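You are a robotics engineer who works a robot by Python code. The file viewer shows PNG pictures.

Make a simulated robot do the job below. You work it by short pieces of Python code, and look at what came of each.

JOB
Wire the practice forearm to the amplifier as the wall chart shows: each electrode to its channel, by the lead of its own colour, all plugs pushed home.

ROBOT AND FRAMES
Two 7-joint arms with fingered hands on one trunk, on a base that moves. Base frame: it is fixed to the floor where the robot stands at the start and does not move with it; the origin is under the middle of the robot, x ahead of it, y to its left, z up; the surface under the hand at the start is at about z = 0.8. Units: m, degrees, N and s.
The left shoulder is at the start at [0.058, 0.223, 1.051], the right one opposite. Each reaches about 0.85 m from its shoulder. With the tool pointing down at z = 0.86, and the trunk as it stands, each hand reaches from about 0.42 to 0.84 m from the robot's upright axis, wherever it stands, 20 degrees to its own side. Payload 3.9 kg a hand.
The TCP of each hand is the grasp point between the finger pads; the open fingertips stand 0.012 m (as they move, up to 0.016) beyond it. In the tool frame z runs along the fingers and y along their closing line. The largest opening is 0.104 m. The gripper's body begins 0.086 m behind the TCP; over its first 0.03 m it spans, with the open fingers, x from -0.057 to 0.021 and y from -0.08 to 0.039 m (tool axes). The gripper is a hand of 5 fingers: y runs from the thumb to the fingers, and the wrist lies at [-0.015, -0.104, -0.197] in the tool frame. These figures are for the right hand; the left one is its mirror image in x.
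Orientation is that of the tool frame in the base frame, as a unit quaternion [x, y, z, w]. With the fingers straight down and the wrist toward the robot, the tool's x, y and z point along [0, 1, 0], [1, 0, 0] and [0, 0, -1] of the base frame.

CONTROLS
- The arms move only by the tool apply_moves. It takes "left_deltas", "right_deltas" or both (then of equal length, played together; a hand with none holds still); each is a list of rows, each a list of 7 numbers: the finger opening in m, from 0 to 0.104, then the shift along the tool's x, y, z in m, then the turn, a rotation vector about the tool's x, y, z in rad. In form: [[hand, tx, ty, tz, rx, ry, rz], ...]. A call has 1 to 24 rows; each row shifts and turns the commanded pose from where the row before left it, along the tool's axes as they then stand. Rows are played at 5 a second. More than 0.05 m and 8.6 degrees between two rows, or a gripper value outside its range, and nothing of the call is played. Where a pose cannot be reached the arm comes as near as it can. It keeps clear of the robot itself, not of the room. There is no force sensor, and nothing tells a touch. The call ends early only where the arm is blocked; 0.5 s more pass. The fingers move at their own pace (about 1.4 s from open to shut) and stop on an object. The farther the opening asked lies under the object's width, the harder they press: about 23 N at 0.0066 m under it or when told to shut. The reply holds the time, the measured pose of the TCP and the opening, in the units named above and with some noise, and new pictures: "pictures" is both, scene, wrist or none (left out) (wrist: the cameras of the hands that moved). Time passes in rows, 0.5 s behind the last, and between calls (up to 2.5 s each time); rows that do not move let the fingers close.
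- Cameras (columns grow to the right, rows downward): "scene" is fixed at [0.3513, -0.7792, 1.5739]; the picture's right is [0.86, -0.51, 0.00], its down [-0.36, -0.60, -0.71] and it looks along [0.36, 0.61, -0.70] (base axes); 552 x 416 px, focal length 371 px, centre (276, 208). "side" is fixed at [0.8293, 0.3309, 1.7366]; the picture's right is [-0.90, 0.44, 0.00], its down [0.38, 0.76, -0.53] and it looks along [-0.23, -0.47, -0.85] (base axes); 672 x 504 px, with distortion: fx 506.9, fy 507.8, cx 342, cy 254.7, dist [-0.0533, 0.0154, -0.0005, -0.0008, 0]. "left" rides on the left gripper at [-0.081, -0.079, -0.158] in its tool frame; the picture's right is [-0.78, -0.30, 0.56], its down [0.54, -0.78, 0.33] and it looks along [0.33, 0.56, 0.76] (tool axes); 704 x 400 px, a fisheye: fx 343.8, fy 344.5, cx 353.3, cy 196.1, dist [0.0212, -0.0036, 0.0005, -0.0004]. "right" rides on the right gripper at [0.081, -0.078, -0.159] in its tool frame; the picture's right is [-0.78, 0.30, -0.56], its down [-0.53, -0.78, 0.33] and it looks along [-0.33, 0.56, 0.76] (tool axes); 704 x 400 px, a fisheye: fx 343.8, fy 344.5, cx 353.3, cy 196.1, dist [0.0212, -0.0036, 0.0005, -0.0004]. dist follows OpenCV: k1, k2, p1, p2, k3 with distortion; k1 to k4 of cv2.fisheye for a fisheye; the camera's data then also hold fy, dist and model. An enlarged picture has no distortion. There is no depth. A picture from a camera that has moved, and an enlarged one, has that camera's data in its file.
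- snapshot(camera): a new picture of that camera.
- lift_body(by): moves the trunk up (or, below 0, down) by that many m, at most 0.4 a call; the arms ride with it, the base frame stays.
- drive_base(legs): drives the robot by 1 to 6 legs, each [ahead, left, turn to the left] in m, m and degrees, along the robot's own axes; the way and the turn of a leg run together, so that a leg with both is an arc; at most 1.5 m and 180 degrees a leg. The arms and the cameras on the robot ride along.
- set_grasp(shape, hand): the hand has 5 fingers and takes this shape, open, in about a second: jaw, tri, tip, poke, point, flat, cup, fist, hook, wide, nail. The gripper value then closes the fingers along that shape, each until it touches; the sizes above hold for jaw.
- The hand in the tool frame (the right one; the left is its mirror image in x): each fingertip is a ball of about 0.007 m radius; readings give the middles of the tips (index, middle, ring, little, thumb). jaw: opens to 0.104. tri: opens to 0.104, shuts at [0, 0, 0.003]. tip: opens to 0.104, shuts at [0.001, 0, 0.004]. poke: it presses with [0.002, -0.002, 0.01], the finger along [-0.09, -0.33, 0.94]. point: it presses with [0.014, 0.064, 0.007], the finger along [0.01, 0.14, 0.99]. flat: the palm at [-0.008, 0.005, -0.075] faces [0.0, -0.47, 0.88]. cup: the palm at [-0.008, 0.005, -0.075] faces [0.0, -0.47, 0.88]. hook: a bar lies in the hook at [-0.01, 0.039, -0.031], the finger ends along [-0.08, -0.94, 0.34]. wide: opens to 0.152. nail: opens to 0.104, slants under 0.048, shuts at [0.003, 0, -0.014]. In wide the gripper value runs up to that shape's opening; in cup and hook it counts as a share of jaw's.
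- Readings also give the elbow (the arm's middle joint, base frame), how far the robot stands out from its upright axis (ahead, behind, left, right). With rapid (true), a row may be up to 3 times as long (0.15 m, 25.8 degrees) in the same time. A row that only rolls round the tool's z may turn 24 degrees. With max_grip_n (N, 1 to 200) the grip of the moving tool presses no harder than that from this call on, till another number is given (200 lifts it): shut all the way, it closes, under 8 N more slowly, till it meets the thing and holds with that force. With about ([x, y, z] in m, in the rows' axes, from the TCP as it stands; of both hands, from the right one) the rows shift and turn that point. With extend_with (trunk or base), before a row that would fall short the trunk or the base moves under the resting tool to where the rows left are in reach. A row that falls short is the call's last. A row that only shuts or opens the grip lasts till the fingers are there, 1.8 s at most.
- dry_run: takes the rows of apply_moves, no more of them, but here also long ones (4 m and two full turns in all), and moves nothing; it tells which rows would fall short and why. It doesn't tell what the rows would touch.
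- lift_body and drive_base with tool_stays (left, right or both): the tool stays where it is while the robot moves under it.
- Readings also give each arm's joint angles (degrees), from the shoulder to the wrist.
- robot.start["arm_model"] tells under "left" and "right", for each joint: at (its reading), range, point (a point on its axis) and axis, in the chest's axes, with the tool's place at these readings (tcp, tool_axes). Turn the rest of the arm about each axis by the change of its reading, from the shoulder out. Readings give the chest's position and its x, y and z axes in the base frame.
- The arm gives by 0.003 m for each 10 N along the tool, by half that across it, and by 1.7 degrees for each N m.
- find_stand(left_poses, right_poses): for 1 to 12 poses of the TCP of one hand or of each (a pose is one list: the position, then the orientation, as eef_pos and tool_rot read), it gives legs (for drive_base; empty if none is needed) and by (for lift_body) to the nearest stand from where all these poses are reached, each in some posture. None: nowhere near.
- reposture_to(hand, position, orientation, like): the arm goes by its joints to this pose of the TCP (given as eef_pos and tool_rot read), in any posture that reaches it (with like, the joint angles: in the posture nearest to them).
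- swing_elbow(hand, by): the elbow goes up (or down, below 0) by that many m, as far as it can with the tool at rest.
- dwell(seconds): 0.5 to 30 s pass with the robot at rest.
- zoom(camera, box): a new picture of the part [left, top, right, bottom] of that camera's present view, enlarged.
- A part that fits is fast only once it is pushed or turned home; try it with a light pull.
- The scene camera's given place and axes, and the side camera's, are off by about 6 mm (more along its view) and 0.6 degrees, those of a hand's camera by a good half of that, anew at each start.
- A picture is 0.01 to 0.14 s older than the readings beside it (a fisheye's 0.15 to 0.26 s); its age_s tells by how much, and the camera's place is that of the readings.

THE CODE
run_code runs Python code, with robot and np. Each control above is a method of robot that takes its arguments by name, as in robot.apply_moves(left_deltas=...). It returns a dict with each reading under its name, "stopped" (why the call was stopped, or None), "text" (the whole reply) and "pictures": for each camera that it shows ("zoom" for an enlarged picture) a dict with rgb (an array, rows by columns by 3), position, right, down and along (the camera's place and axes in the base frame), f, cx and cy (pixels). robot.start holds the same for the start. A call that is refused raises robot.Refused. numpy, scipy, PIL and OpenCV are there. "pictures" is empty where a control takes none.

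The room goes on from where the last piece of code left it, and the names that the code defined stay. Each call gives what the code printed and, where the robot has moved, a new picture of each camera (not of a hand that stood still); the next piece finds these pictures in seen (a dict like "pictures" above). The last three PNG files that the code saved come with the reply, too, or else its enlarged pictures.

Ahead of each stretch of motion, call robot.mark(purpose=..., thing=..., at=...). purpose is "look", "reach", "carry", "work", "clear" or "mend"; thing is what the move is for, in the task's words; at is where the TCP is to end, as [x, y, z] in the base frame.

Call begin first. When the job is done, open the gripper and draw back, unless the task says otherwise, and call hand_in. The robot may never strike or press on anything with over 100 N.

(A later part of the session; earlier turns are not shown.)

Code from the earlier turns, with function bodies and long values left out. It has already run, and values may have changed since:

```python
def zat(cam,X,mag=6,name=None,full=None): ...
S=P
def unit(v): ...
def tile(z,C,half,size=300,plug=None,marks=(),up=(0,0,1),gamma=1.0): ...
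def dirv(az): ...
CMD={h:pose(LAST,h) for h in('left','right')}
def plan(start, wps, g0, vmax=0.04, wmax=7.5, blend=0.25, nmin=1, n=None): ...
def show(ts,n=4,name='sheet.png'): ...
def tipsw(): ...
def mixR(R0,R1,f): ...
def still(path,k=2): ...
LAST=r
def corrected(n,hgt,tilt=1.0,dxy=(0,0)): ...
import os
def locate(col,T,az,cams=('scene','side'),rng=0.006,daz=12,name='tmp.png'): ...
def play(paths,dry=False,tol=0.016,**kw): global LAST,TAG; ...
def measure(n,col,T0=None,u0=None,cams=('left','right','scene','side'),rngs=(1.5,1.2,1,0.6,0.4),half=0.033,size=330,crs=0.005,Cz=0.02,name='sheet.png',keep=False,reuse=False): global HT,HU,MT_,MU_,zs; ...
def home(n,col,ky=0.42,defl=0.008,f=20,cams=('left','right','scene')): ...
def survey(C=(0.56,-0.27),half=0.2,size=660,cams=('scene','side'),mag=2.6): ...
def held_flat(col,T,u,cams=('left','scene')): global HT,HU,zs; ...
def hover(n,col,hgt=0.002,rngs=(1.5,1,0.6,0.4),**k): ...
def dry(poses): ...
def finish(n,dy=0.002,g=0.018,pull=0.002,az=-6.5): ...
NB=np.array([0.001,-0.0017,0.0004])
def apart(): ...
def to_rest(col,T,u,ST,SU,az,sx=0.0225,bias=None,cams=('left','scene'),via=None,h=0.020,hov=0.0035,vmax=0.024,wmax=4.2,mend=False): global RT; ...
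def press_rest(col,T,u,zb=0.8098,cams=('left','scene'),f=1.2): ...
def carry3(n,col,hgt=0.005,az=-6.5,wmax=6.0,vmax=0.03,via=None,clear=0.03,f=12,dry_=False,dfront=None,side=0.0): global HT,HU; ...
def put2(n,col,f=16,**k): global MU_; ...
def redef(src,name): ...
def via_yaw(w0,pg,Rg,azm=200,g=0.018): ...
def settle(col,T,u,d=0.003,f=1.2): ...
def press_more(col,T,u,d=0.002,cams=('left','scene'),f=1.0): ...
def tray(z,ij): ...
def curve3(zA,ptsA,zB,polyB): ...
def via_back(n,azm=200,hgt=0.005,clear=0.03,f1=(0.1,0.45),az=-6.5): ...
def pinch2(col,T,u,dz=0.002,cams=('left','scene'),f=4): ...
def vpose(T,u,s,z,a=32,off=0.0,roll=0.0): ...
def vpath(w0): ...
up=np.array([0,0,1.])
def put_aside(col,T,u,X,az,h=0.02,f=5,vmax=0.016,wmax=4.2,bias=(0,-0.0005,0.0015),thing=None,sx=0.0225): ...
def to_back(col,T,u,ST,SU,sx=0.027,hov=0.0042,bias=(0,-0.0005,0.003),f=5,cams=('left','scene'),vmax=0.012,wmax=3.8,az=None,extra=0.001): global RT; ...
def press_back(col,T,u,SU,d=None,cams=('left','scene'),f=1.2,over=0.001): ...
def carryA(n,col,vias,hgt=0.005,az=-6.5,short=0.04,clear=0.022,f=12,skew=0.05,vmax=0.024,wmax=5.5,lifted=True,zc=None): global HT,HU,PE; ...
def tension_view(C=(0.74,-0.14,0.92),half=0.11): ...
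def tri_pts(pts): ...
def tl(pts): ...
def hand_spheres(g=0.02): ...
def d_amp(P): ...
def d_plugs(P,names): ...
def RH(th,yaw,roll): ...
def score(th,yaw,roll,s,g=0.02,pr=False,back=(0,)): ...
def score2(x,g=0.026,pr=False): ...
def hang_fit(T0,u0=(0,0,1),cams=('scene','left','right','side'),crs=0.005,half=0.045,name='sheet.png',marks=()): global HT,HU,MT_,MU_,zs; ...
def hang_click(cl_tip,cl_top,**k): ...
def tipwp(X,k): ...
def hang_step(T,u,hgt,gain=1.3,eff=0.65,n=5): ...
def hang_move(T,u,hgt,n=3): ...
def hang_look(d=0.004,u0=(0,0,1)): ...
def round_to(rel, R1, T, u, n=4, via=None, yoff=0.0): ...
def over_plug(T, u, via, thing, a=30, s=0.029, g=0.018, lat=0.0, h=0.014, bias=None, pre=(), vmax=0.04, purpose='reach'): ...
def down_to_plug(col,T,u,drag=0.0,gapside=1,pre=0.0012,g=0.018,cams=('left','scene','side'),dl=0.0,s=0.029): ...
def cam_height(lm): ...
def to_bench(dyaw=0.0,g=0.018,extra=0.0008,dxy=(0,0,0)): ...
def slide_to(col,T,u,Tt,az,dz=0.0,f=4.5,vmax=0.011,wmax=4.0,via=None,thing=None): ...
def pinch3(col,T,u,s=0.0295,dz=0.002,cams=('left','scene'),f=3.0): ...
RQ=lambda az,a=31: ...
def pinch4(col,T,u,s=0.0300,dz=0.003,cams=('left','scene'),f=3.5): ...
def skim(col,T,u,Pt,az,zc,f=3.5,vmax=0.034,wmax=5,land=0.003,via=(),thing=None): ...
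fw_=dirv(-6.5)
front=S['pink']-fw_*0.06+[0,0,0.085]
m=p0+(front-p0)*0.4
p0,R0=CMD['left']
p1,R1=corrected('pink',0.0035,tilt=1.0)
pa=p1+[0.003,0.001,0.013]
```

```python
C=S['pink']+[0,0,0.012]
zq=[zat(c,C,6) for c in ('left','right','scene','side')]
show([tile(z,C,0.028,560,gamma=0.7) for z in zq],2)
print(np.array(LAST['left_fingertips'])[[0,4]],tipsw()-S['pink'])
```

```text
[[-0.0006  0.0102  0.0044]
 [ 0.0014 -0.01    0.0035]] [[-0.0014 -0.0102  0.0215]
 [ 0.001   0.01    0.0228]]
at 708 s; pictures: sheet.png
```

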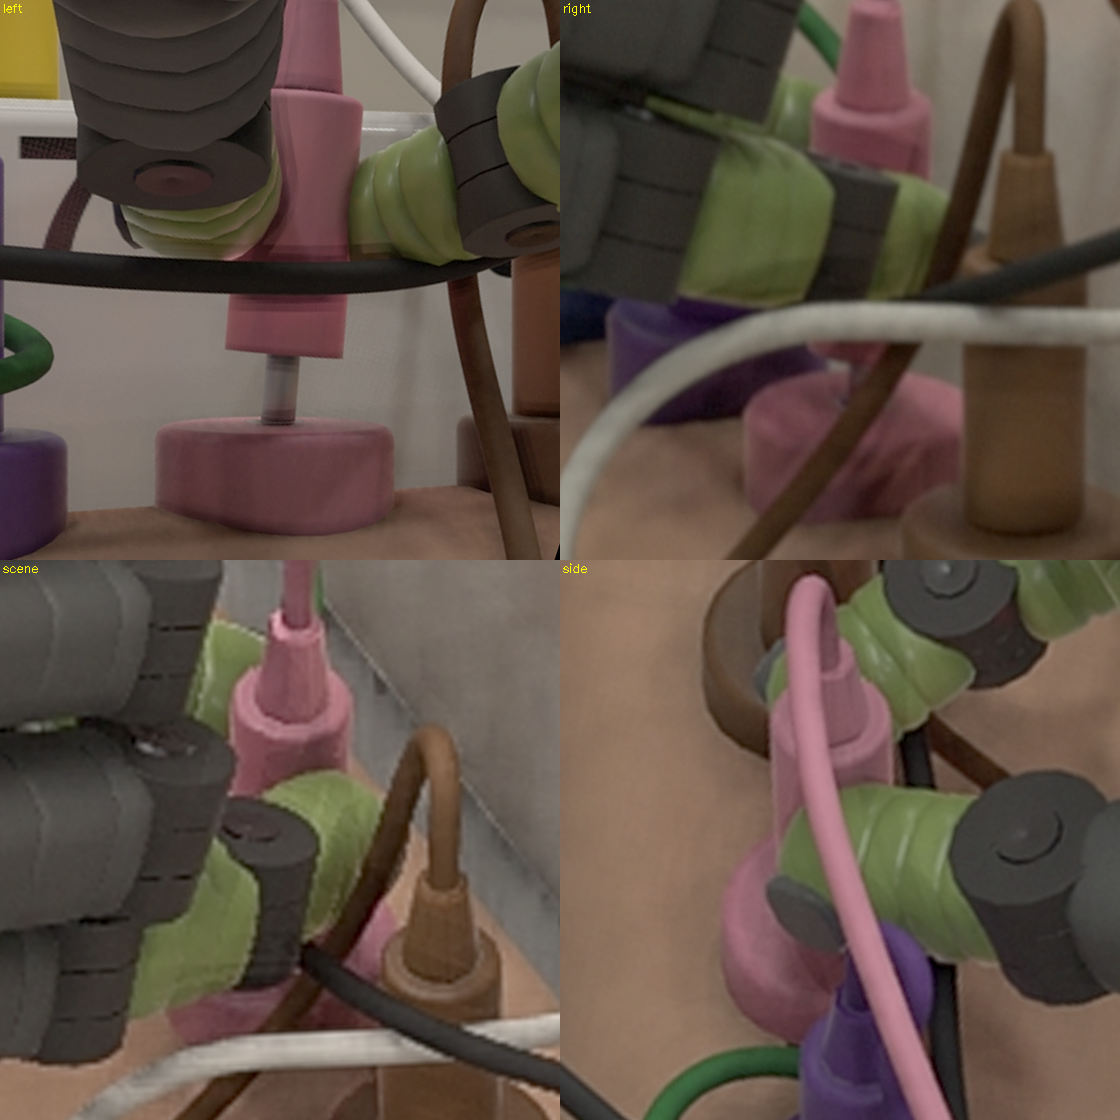

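```python
MT_=S['pink']+[0,0,-0.0071]; MU_=unit([0.02,-0.055,1]); home('pink','pink',defl=0.0105)
```

```text
left t 710.0 p [ 0.7272 -0.2073  0.905 ] err mm [-0.3 -3.   9.5] deg [-0.69 -1.02 -0.42] gap 0.0035 q [  49   38  -58   96 -145   24  131] elbow [0.39 0.17 0.98]
D 18.2 [-0.0013, 0.0114, 0.0053] [0.0037, -0.0071, 0.0028]
at 710 s; pictures: scene, left, side, sheet.png
```

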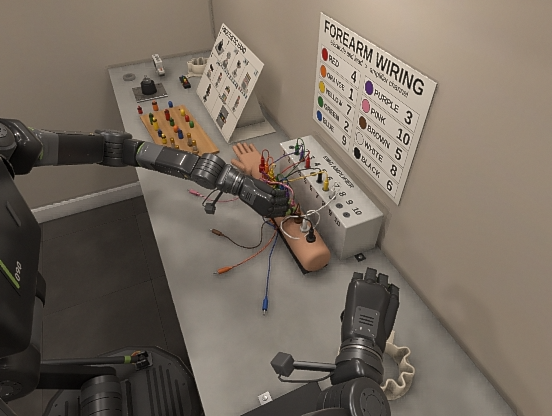

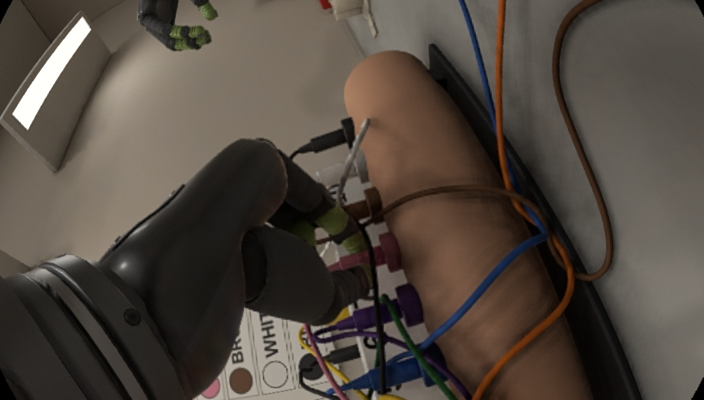

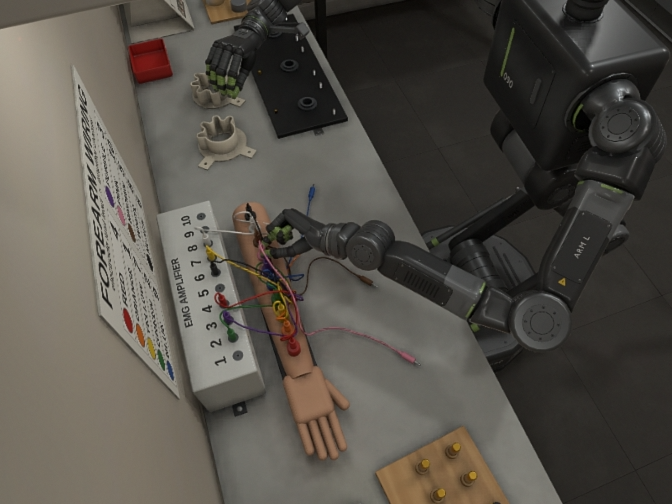

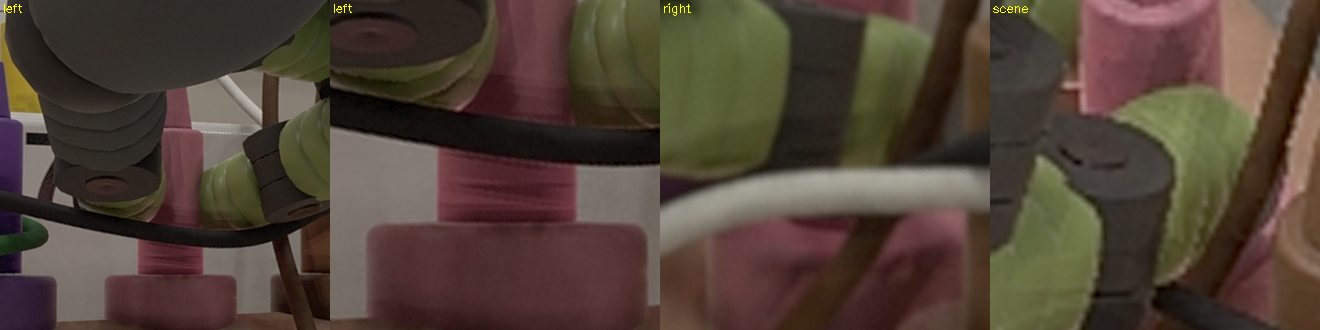

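```python
survey(np.array([0.62,-0.04,0.805]),0.2); os.rename('sheet.png','sv.png')
C=np.array([0.71,-0.08,0.89]); show([tile(zat(c,C,3.5),C,0.11,660,gamma=0.7) for c in ('scene','side')],2)
```

```text
at 710 s; pictures: sv.png, sheet.png
```

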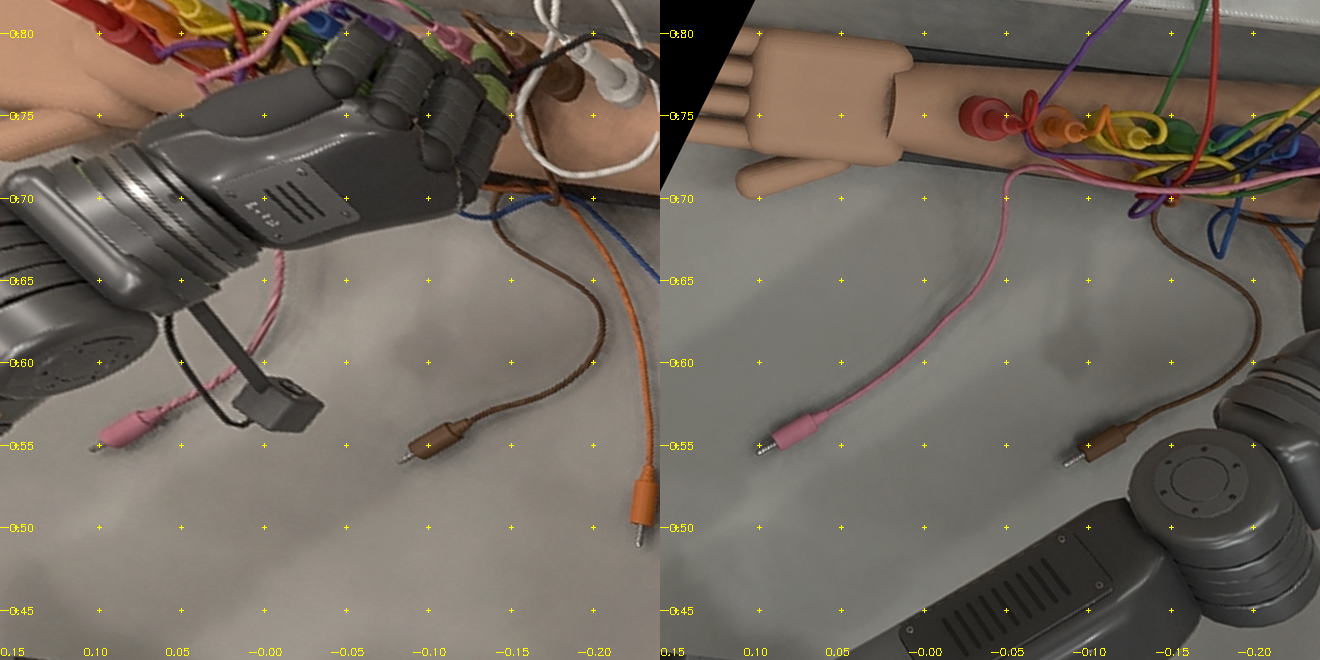

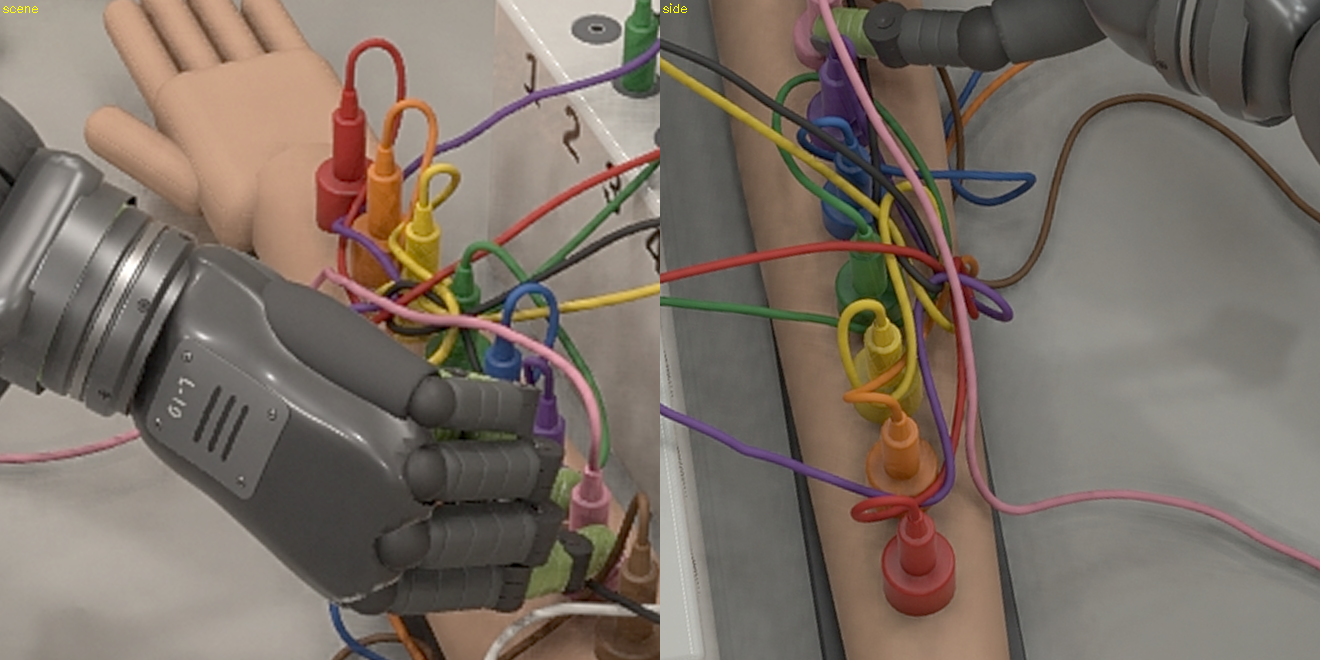

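```python
PB,PBU=locate('pink',np.array([0.545,0.103]),120,cams=('scene','side'),rng=0.006,daz=12,name='tmp.png')
BT,BU=locate('brown',np.array([0.537,-0.085]),120,cams=('scene','side'),rng=0.006,daz=12,name='tmp.png'); os.remove('tmp.png')
p0,R0=CMD['left']; Rg=RQ(124); pg=np.r_[(PB+PBU*0.03)[:2],0.811]
ok=dry([((0.69,-0.2,0.93),R0),((0.64,-0.11,0.945),mixR(R0,Rg,0.25)),((0.575,0.03,0.90),mixR(R0,Rg,0.75)),(pg,Rg)])
if ok:
    w0=finish('pink')
    over_plug(PB,-dirv(124),[(w0[0],w0[1]),((0.64,-0.12,0.945),0.22),((0.575,0.03,0.90),0.75)],'other pink plug',a=31,bias=(0.001,0.002,0.0),s=0.030)
    show([tile(zat(c,S[k],6),S[k]+[0,0,0.012],0.024,330,gamma=0.7) for c,k in (('right','pink'),('scene','pink'),('side','pink'),('scene','black'))],4)
```

```text
lying pink tip [0.5455 0.1025 0.8055] az 119.7 score 1.49 [[5, 14, 5, 5], [24, 12, 11, 0]] [0.0, 0.0]
lying brown tip [ 0.5386 -0.0834  0.8054] az 119.7 score 1.66 [[24, 7, 9, 5], [20, 10, 6, 2]] [0.0, 0.0]
every row is in reach

left t 711.9 p [ 0.7275 -0.205   0.9047] err mm [0.  1.3 0.3] deg [ 0.09 -0.33 -0.1 ] gap 0.0184 q [  50   38  -59   96 -145   25  132] elbow [0.39 0.17 0.98]
DRY 19 every row is in reach
left fingertips at the last pose, as now bent (base frame): [[0.548, 0.067, 0.803], [0.583, 0.049, 0.845], [0.595, 0.036, 0.843], [0.604, 0.026, 0.844], [0.576, 0.085, 0.806]]
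left t 716.0 p [0.5621 0.0755 0.8252] err mm [ 0.   2.2 -0.3] deg [ 0.39 -0.34 -0.02] gap 0.0187 q [ 79  38 -98  57 -71 110  75] elbow [0.45 0.16 1.09]
tips [0.8209 0.8229] lateral [ 15.8 -14.9] along [29.6 29.9]
at 716 s; pictures: scene, left, side, sheet.png
```

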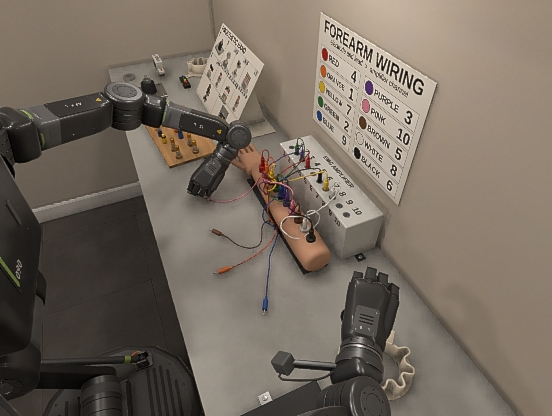

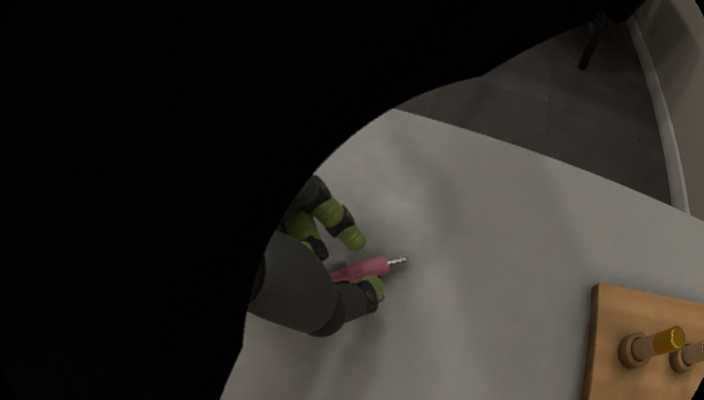

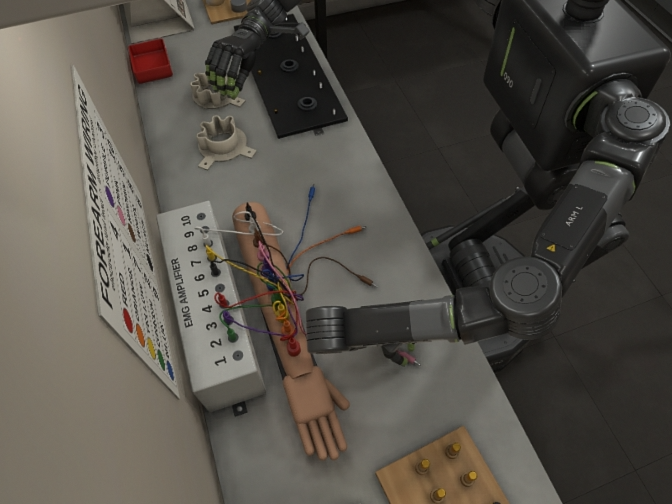

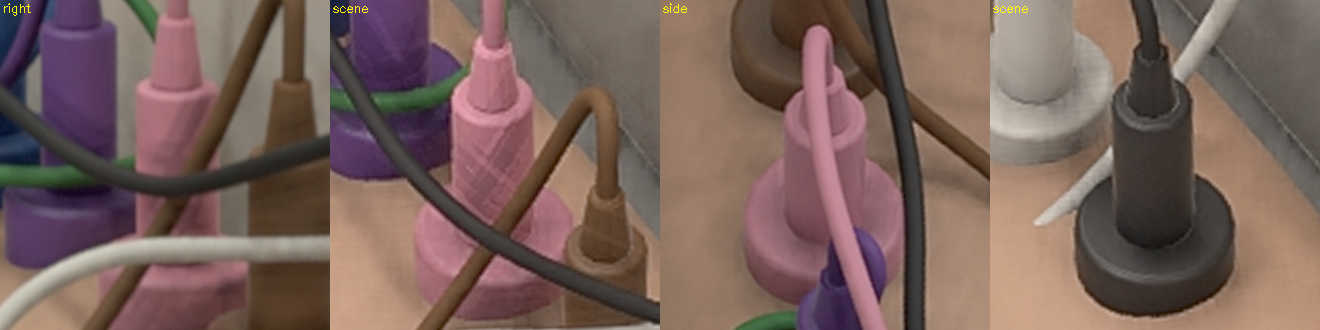

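```python
PB,PBU=down_to_plug('pink',PB,PBU,cams=('left','scene','side'),pre=0.0008,s=0.0305)
os.rename('sheet.png','d.png')
def pinch5(col,T,u,s=0.0300,dz=0.0018,cams=('left','scene'),f=4.5):
    p0,R0=CMD['left']; uh=unit(np.r_[u[:2],0]); ds=np.clip(s-((tipsw().mean(0)-T)@uh),-0.004,0.004)
    yy=unit(np.r_[R0[:2,1],0]); dl=np.clip(-((tipsw().mean(0)-T)@yy),-0.003,0.003)*0.7; p=p0+uh*ds+yy*dl+[0,0.0003,-dz]
    play({'left':[(p+up*dz,R0,0.015),(p+up*dz*0.7,R0,0.009),(p+up*dz*0.5,R0,0.0),(p+up*dz*0.2,R0,0.0),(p,R0,0.0),(p,R0,0.0)]},max_grip_n=f)
    print(LAST['left_fingertips'][0],LAST['left_fingertips'][4])
    return held_flat(col,T,u,cams)
PB,PBU=pinch5('pink',PB,PBU)
```

```text
left t 716.8 p [0.5641 0.0747 0.8129] err mm [1.2 1.9 1.7] deg [ 0.39 -0.34 -0.02] gap 0.0189 q [ 78  37 -98  55 -71 109  74] elbow [0.45 0.15 1.09]
[-0.001, 0.0155, 0.0045] [0.0002, -0.0161, 0.0037] [0.8086 0.8106]
lying pink tip [0.5455 0.1025 0.8054] az 119.5 score 1.64 [[24, 7, 12, 2], [0, 12, 0, 5], [24, 8, 9, 4]] [0.5, 0.1, 0.1]
lateral [ 15.4 -16.1] along [31.4 30.4] 
left t 718.6 p [0.562  0.0754 0.8114] err mm [-0.2  1.7  2. ] deg [ 0.39 -0.34 -0.02] gap 0.0092 q [ 78  37 -98  55 -72 109  74] elbow [0.45 0.15 1.08]
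[-0.0007, 0.0101, 0.0033] [-0.0004, -0.0115, 0.0034]
[[6, 15, 10, 5], [0, 5, 4, 0]] T [0.5435 0.1044 0.8054] az 121.3 pinch at 30.9 off [2.4 0.2 3.9] apart 21.6 z [0.8083 0.8094]
at 719 s; pictures: scene, left, side, d.png, sheet.png
```

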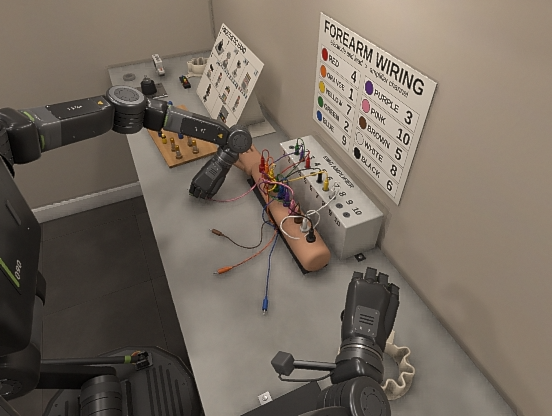

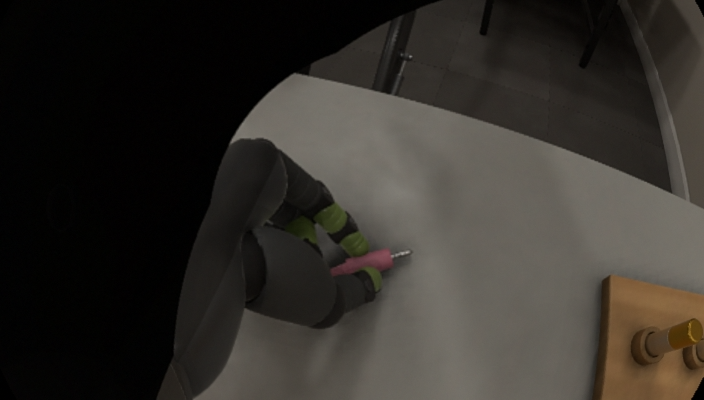

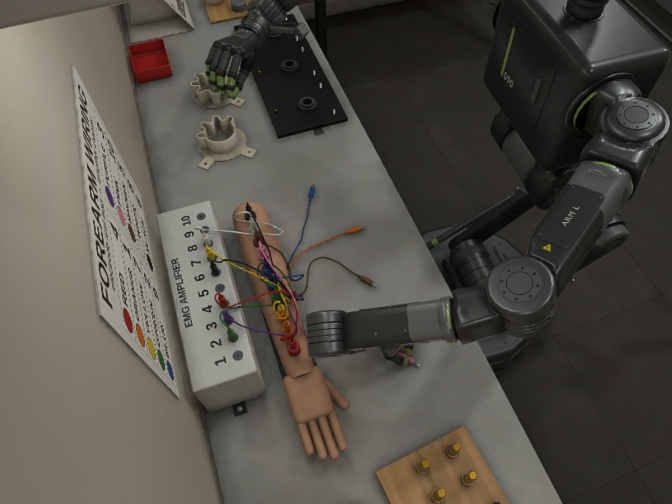

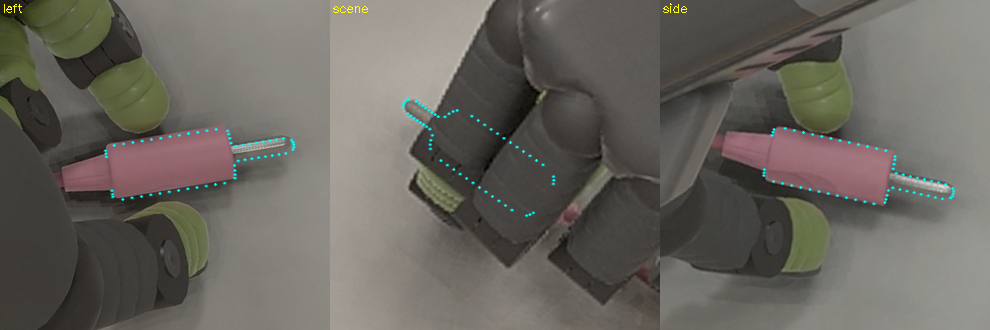

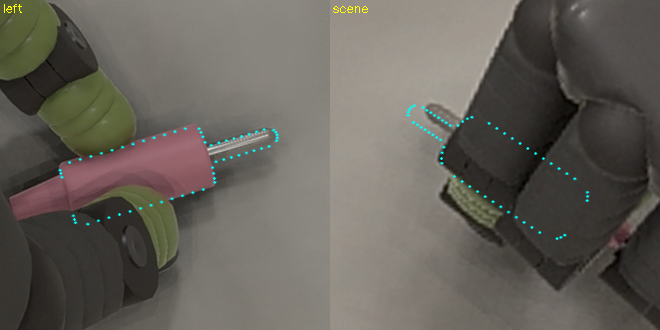

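```python
PB,PBU=skim('pink',PB,PBU,(0.531,-0.043),186,0.8119,wmax=6.5)
if apart()>0.018: PB,PBU=held_flat('pink',PB,PBU)
```

```text
every row is in reach

left t 722.0 p [ 0.5327 -0.0402  0.8128] err mm [1.7 2.8 3.9] deg [ 0.31 -0.59  0.06] gap 0.0076 q [ 70  54 -88  80 -54  70 131] elbow [0.39 0.23 1.08]
14 [-0.0022, 0.0093, 0.0037] [-0.0016, -0.0123, 0.0037]
[[14, 8, 10, 1], [15, 1, 6, 2]] T [ 0.499  -0.0415  0.8055] az 184.1 pinch at 29.8 off [ 1.7 -1.   2.7] apart 21.6 z [0.8102 0.8111]
at 722 s; pictures: scene, left, side, sheet.png
```

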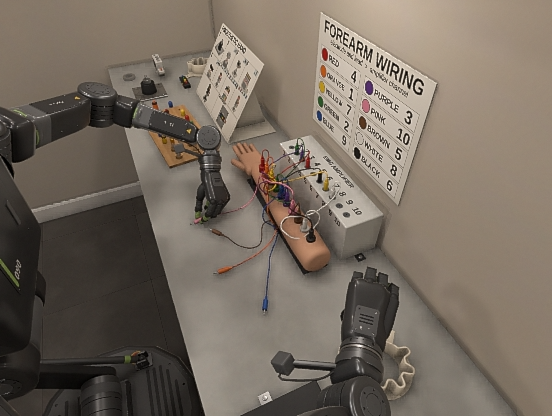

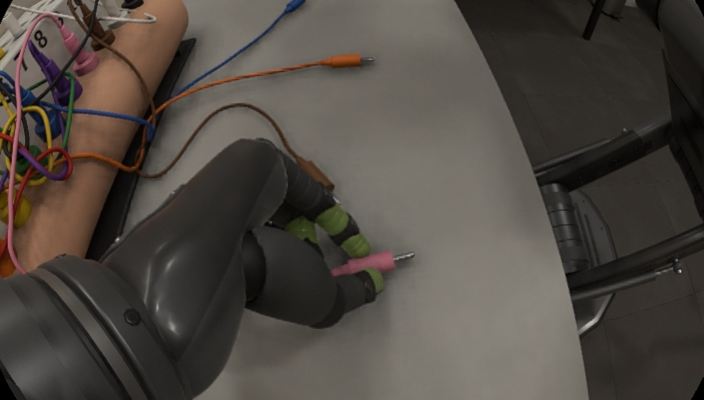

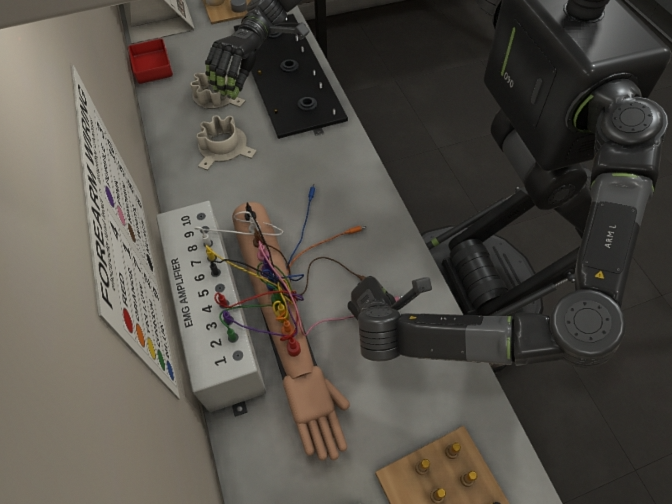

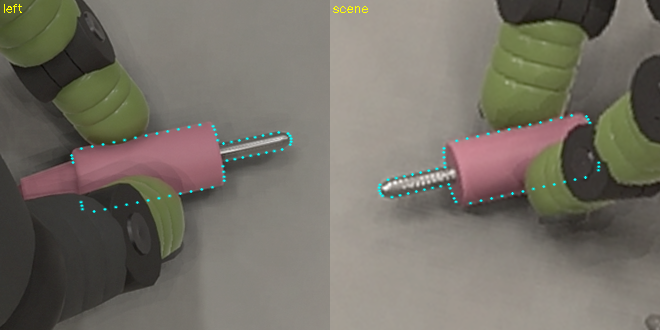

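```python
p0,R0=CMD['left']
PB,PBU=to_rest('pink',PB,PBU,BT,BU,188,sx=0.0235,h=0.021,vmax=0.017,wmax=5.5,f=4,bias=(0.0012,0.002,0.0008),pre=[(p0+up*0.002,R0,0.0)])
```

```text
left t 724.4 p [ 0.535  -0.1073  0.8203] err mm [ 2.3  2.  -0.1] deg [-0.02 -0.35  0.17] gap 0.0088 q [ 74  54 -92  98 -70  50 148] elbow [0.39 0.23 1.09]
[[12, 8, 11, 5], [11, 16, 4, 3]] voff [0.8, 0.0]
in hand [-24.2  -3.1  23.4] [ 0.851  0.08  -0.52 ] lean 31.4 pinch at 30.8 off [2.6 0.2 4.2] tips apart 21.1
relief off target [ 1.3 -0.4  1.9] pitch 15.7 az 188.0
at 724 s; pictures: scene, left, side, sheet.png
```

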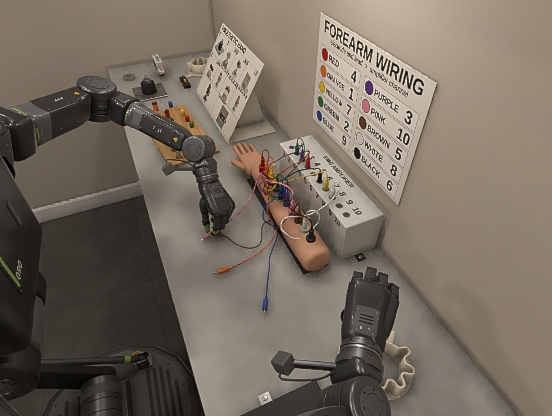

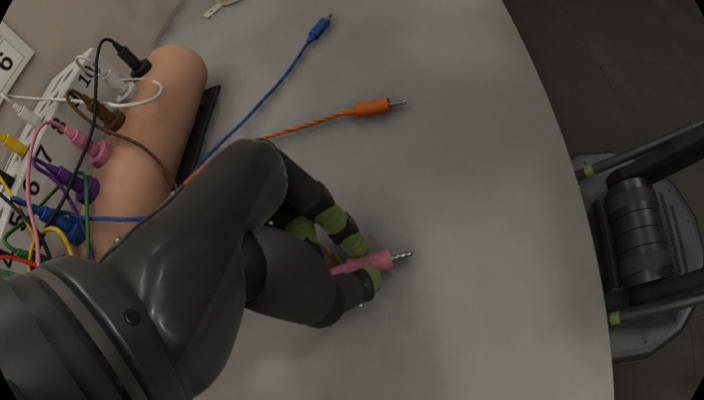

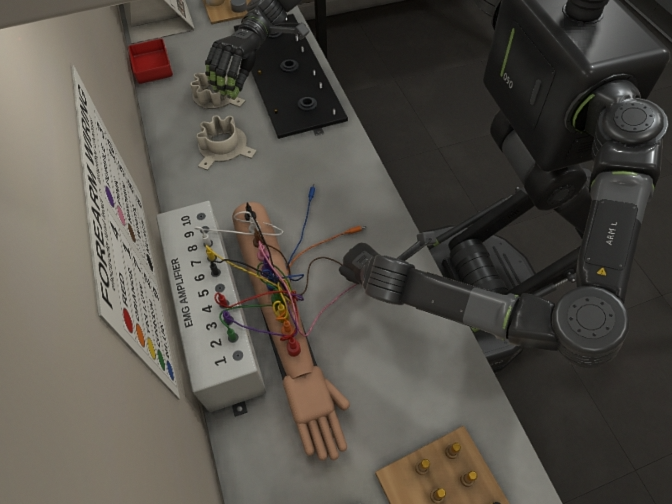

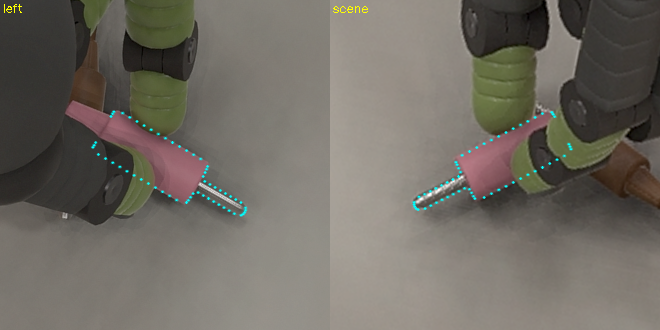

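```python
PB,PBU=press_rest('pink',PB,PBU,zb=0.8092); os.rename('sheet.png','d.png')
C=S[9]+[-0.04,0.0,0.0]
show([tile(zat(c,C,3.5),C,0.11,440,gamma=0.8) for c in ('scene','side','right')],3)
carry3(10,'pink',clear=0.035,dry_=True)
```

```text
down 9.0
left t 725.9 p [ 0.5334 -0.1066  0.8132] err mm [1.6 2.4 1.8] deg [-0.02 -0.35  0.17] gap 0.0085 q [ 74  54 -92  97 -71  49 147] elbow [0.4  0.23 1.09]
[-0.0007, 0.0099, 0.0042] [0.0008, -0.0123, 0.0029] z [0.8091 0.8105]
[[16, 8, 12, 5], [15, 9, 7, 4]] voff [1.0, 0.0]
in hand [-25.5  -1.9  17.8] [ 0.862  0.045 -0.504] lean 30.3 pinch at 29.3 off [-0.4  0.6 -0.6] tips apart 22.3
pitch 14.5, heights [5.9, 10.2, 13.9]
DRY 25 every row is in reach
left fingertips at the last pose, as now bent (base frame): [[0.813, -0.331, 0.962], [0.772, -0.311, 0.996], [0.774, -0.307, 1.015], [0.775, -0.305, 1.027], [0.815, -0.309, 0.963]]
at 726 s; pictures: scene, left, side, d.png, sheet.png
```

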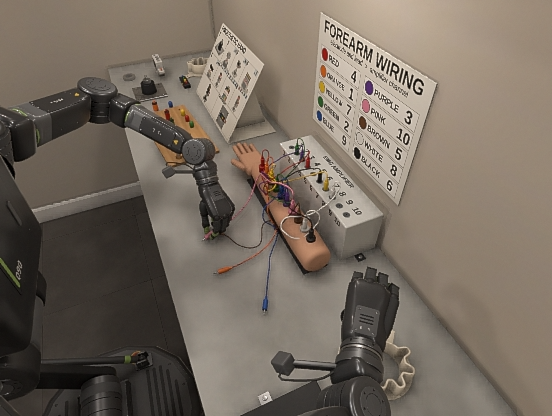

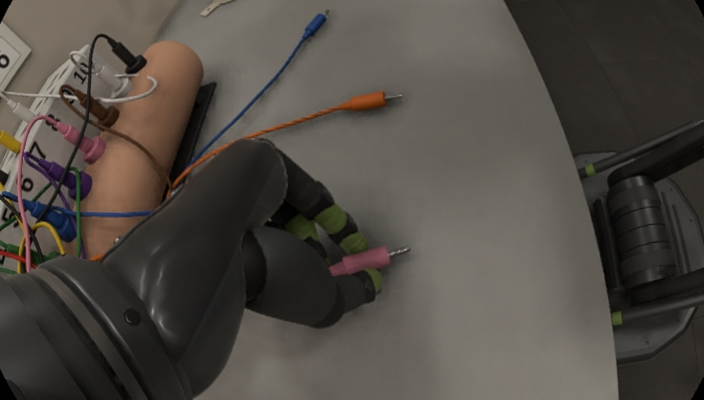

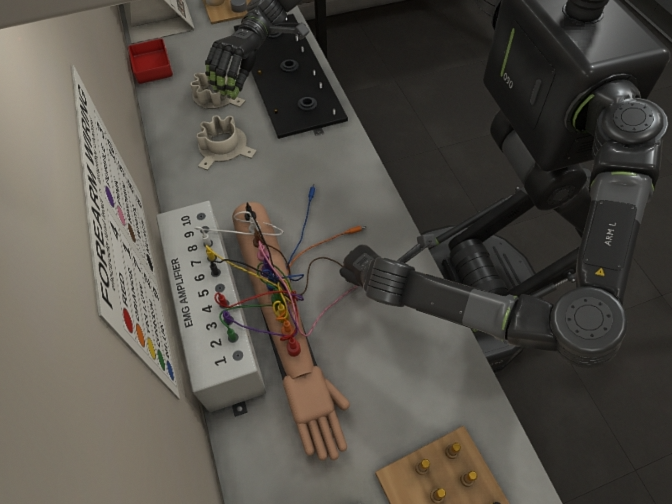

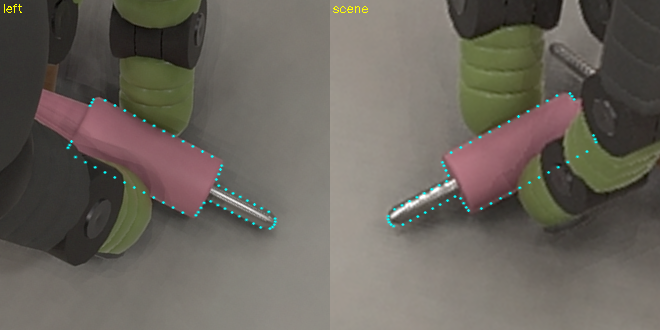

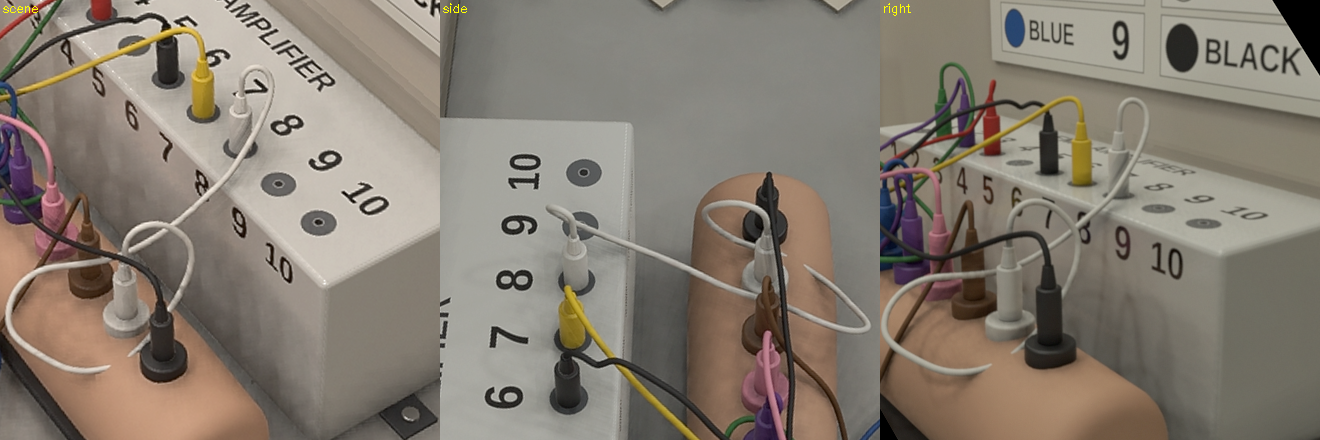

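```python
T,u=carry3(10,'pink',clear=0.036,hgt=0.006)
```

```text
left t 732.5 p [ 0.8107 -0.3187  0.9662] err mm [-0.4  2.7  1. ] deg [ 0.22 -0.62 -0.  ] gap 0.0067 q [  74   18  -73   67 -125   26  127] elbow [0.47 0.04 1.07]
25 [-0.0007, 0.0099, 0.0042] [0.0005, -0.011, 0.003]
L [-0.3 -1.1  1. ] 0.24 0.24 NO | R [ 0.5 -0.9 -0.7] 0.38 0.31  | 
inliers [[13, 15, 10, 3], [9, 16, 8, 5], [4, 7, 3, 4], [12, 4, 3, 2]] voff [0.95, 0.41, 0.08, 0.03]
in hand lean 29.1 skew 3.3 pinch at 29.3 out -0.0 | TIP-HOLE mm [-1.1   3.45  6.02] tilt deg [ 0.5 -0.9] tool-CMD [-1.3  2.8  0.3]
at 733 s; pictures: scene, left, side, sheet.png
```

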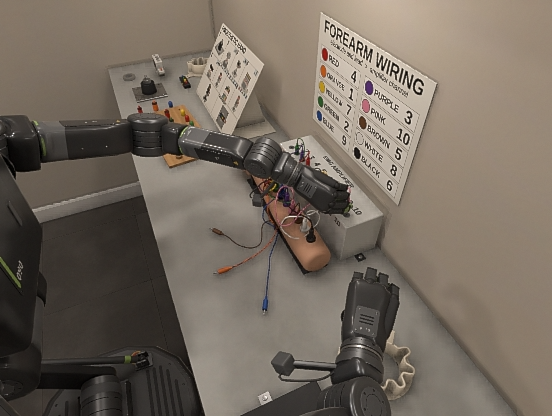

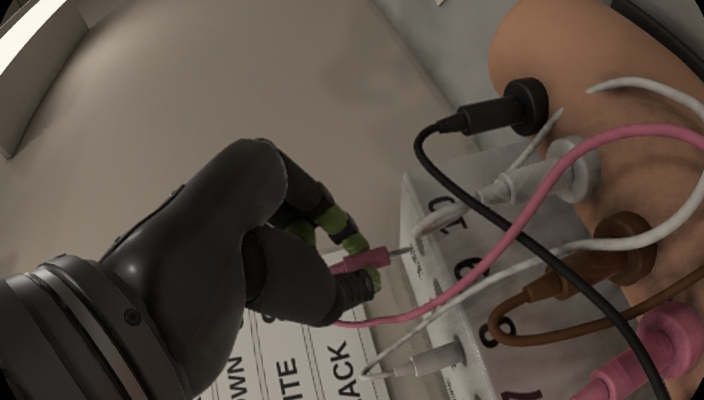

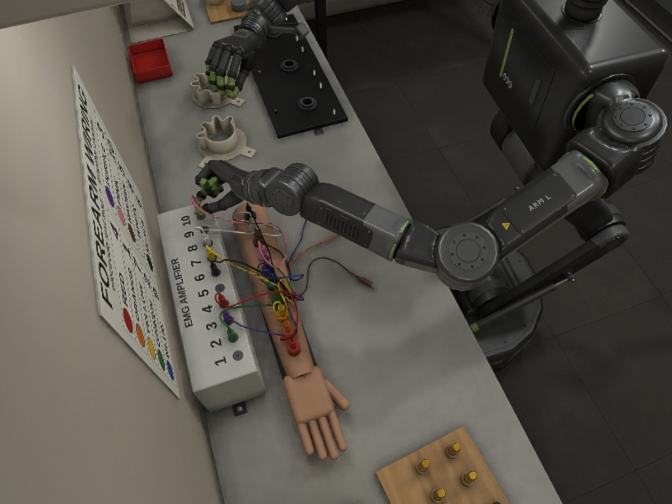

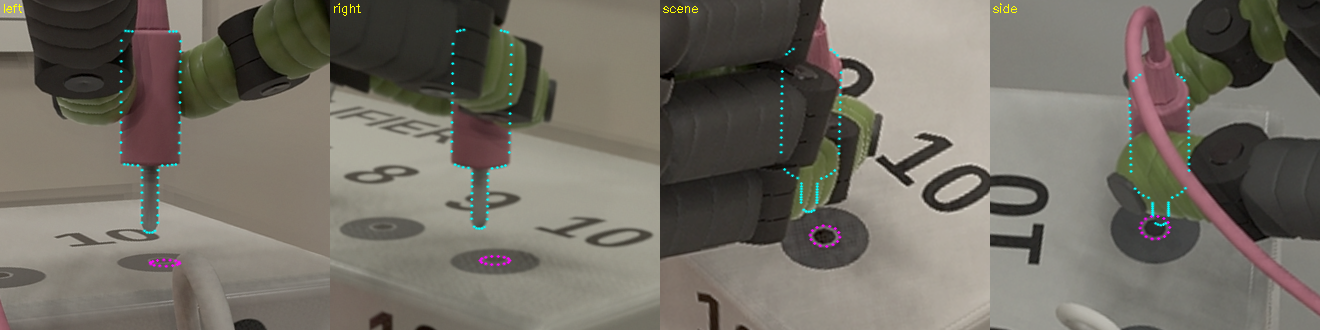

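```python
T,u=hover(10,'pink',hgt=0.002,name='hv.png')
if np.hypot(*(T-S[10])[:2])<0.002 and np.hypot(*u[:2])<0.04: put2(10,'pink',f=16,defl=0.0105)
```

```text
left t 733.9 p [ 0.8113 -0.3214  0.9605] err mm [-0.6  3.  -0.7] deg [ 0.51 -0.23 -0.18] gap 0.0067 q [  74   18  -72   66 -126   24  126] elbow [0.47 0.05 1.06]
L [-0.9 -1.7  0.1] 0.13 0.12 NO | R [ 0.4 -0.9 -0.8] 0.32 0.26  | 
inliers [[12, 13, 10, 3], [7, 13, 7, 5], [4, 5, 0, 4], [13, 4, 3, 2]] voff [0.8, 0.27, 0.02, 0.02]
in hand lean 28.3 skew 3.3 pinch at 29.2 out -0.8 | TIP-HOLE mm [-0.43 -0.68  1.71] tilt deg [ 1.2 -0.1] tool-CMD [-0.4  1.6 -0.2]
left t 735.8 p [ 0.8102 -0.3237  0.9528] err mm [-1.6 -1.2  2.3] deg [ 0.24 -0.72 -0.31] gap 0.0063 q [  72   18  -72   66 -128   23  127] elbow [0.47 0.04 1.05]
[-0.0069  0.0094  0.0043] [-0.0006 -0.0102  0.0029] apart 20.6
L [ 0.7  2.  -3.4] 0.22 0.22 NO | R [ 0.  -0.3 -0.5] 0.27 0.23  | 
inliers [[8, 8, 8, 1], [7, 15, 11, 0], [4, 0, 3, 0], [10, 4, 0, 5]] voff [1.66, 0.36, 0.07, 0.03]
in hand lean 31.9 skew 5.6 pinch at 30.4 out -0.1 | TIP-HOLE mm [ 2.08  2.1  -8.1 ] tilt deg [-3.9 -1.9] tool-CMD [-1.2  3.1  1.9]
NOT pushed home
at 736 s; pictures: scene, left, side, hv.png, in.png
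```

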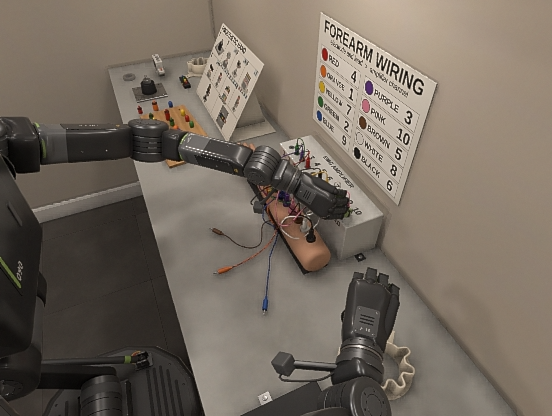

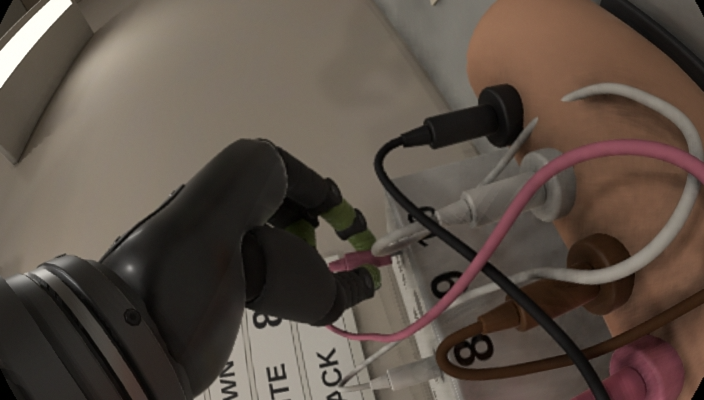

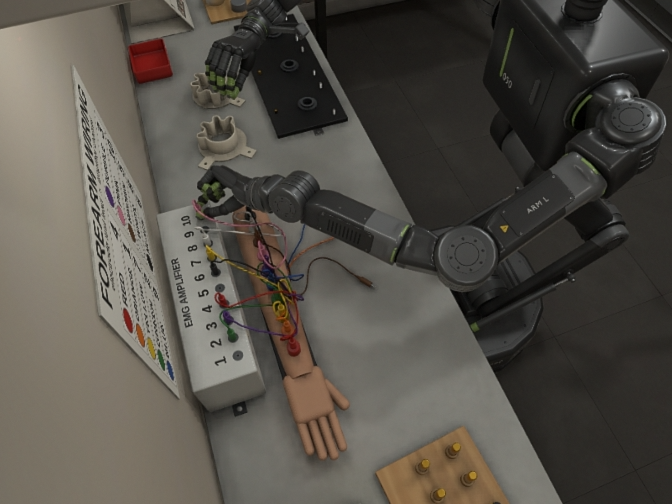

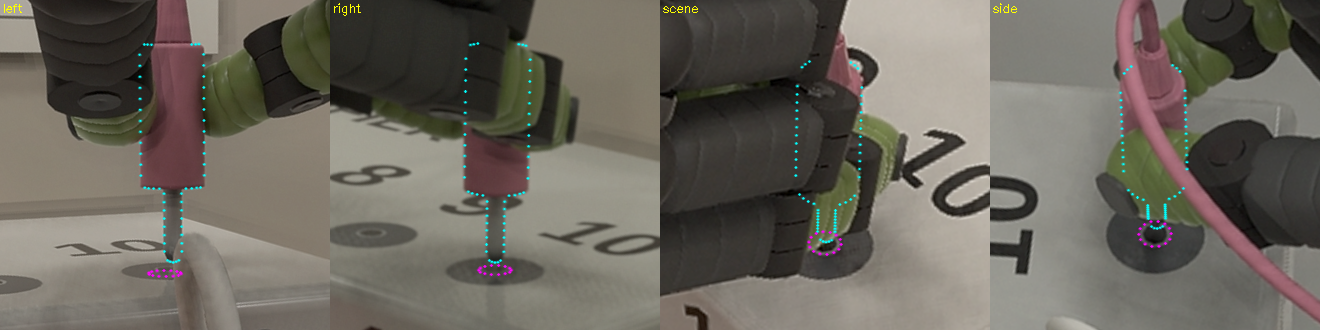

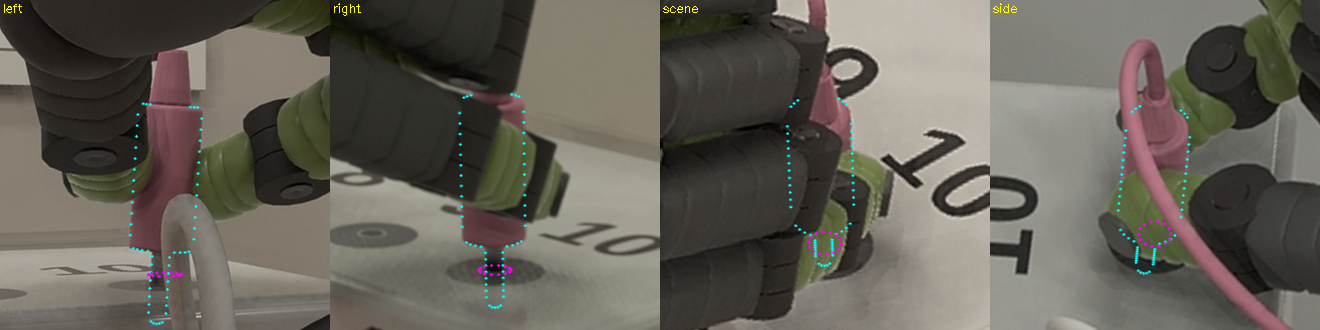

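```python
C=S[10]+[0,0,0.012]
zq=[zat(c,C,6) for c in ('left','right','scene','side')]
show([tile(z,C,0.028,560,gamma=0.7) for z in zq],2)
print(np.array(LAST['left_fingertips'])[[0,4]],tipsw()-S[10],NB)
```

```text
[[-0.0069  0.0094  0.0043]
 [-0.0006 -0.0102  0.0029]] [[-0.0044 -0.0115  0.0171]
 [-0.0003  0.0081  0.0221]] [-0.0006  0.003   0.0004]
at 736 s; pictures: sheet.png
```

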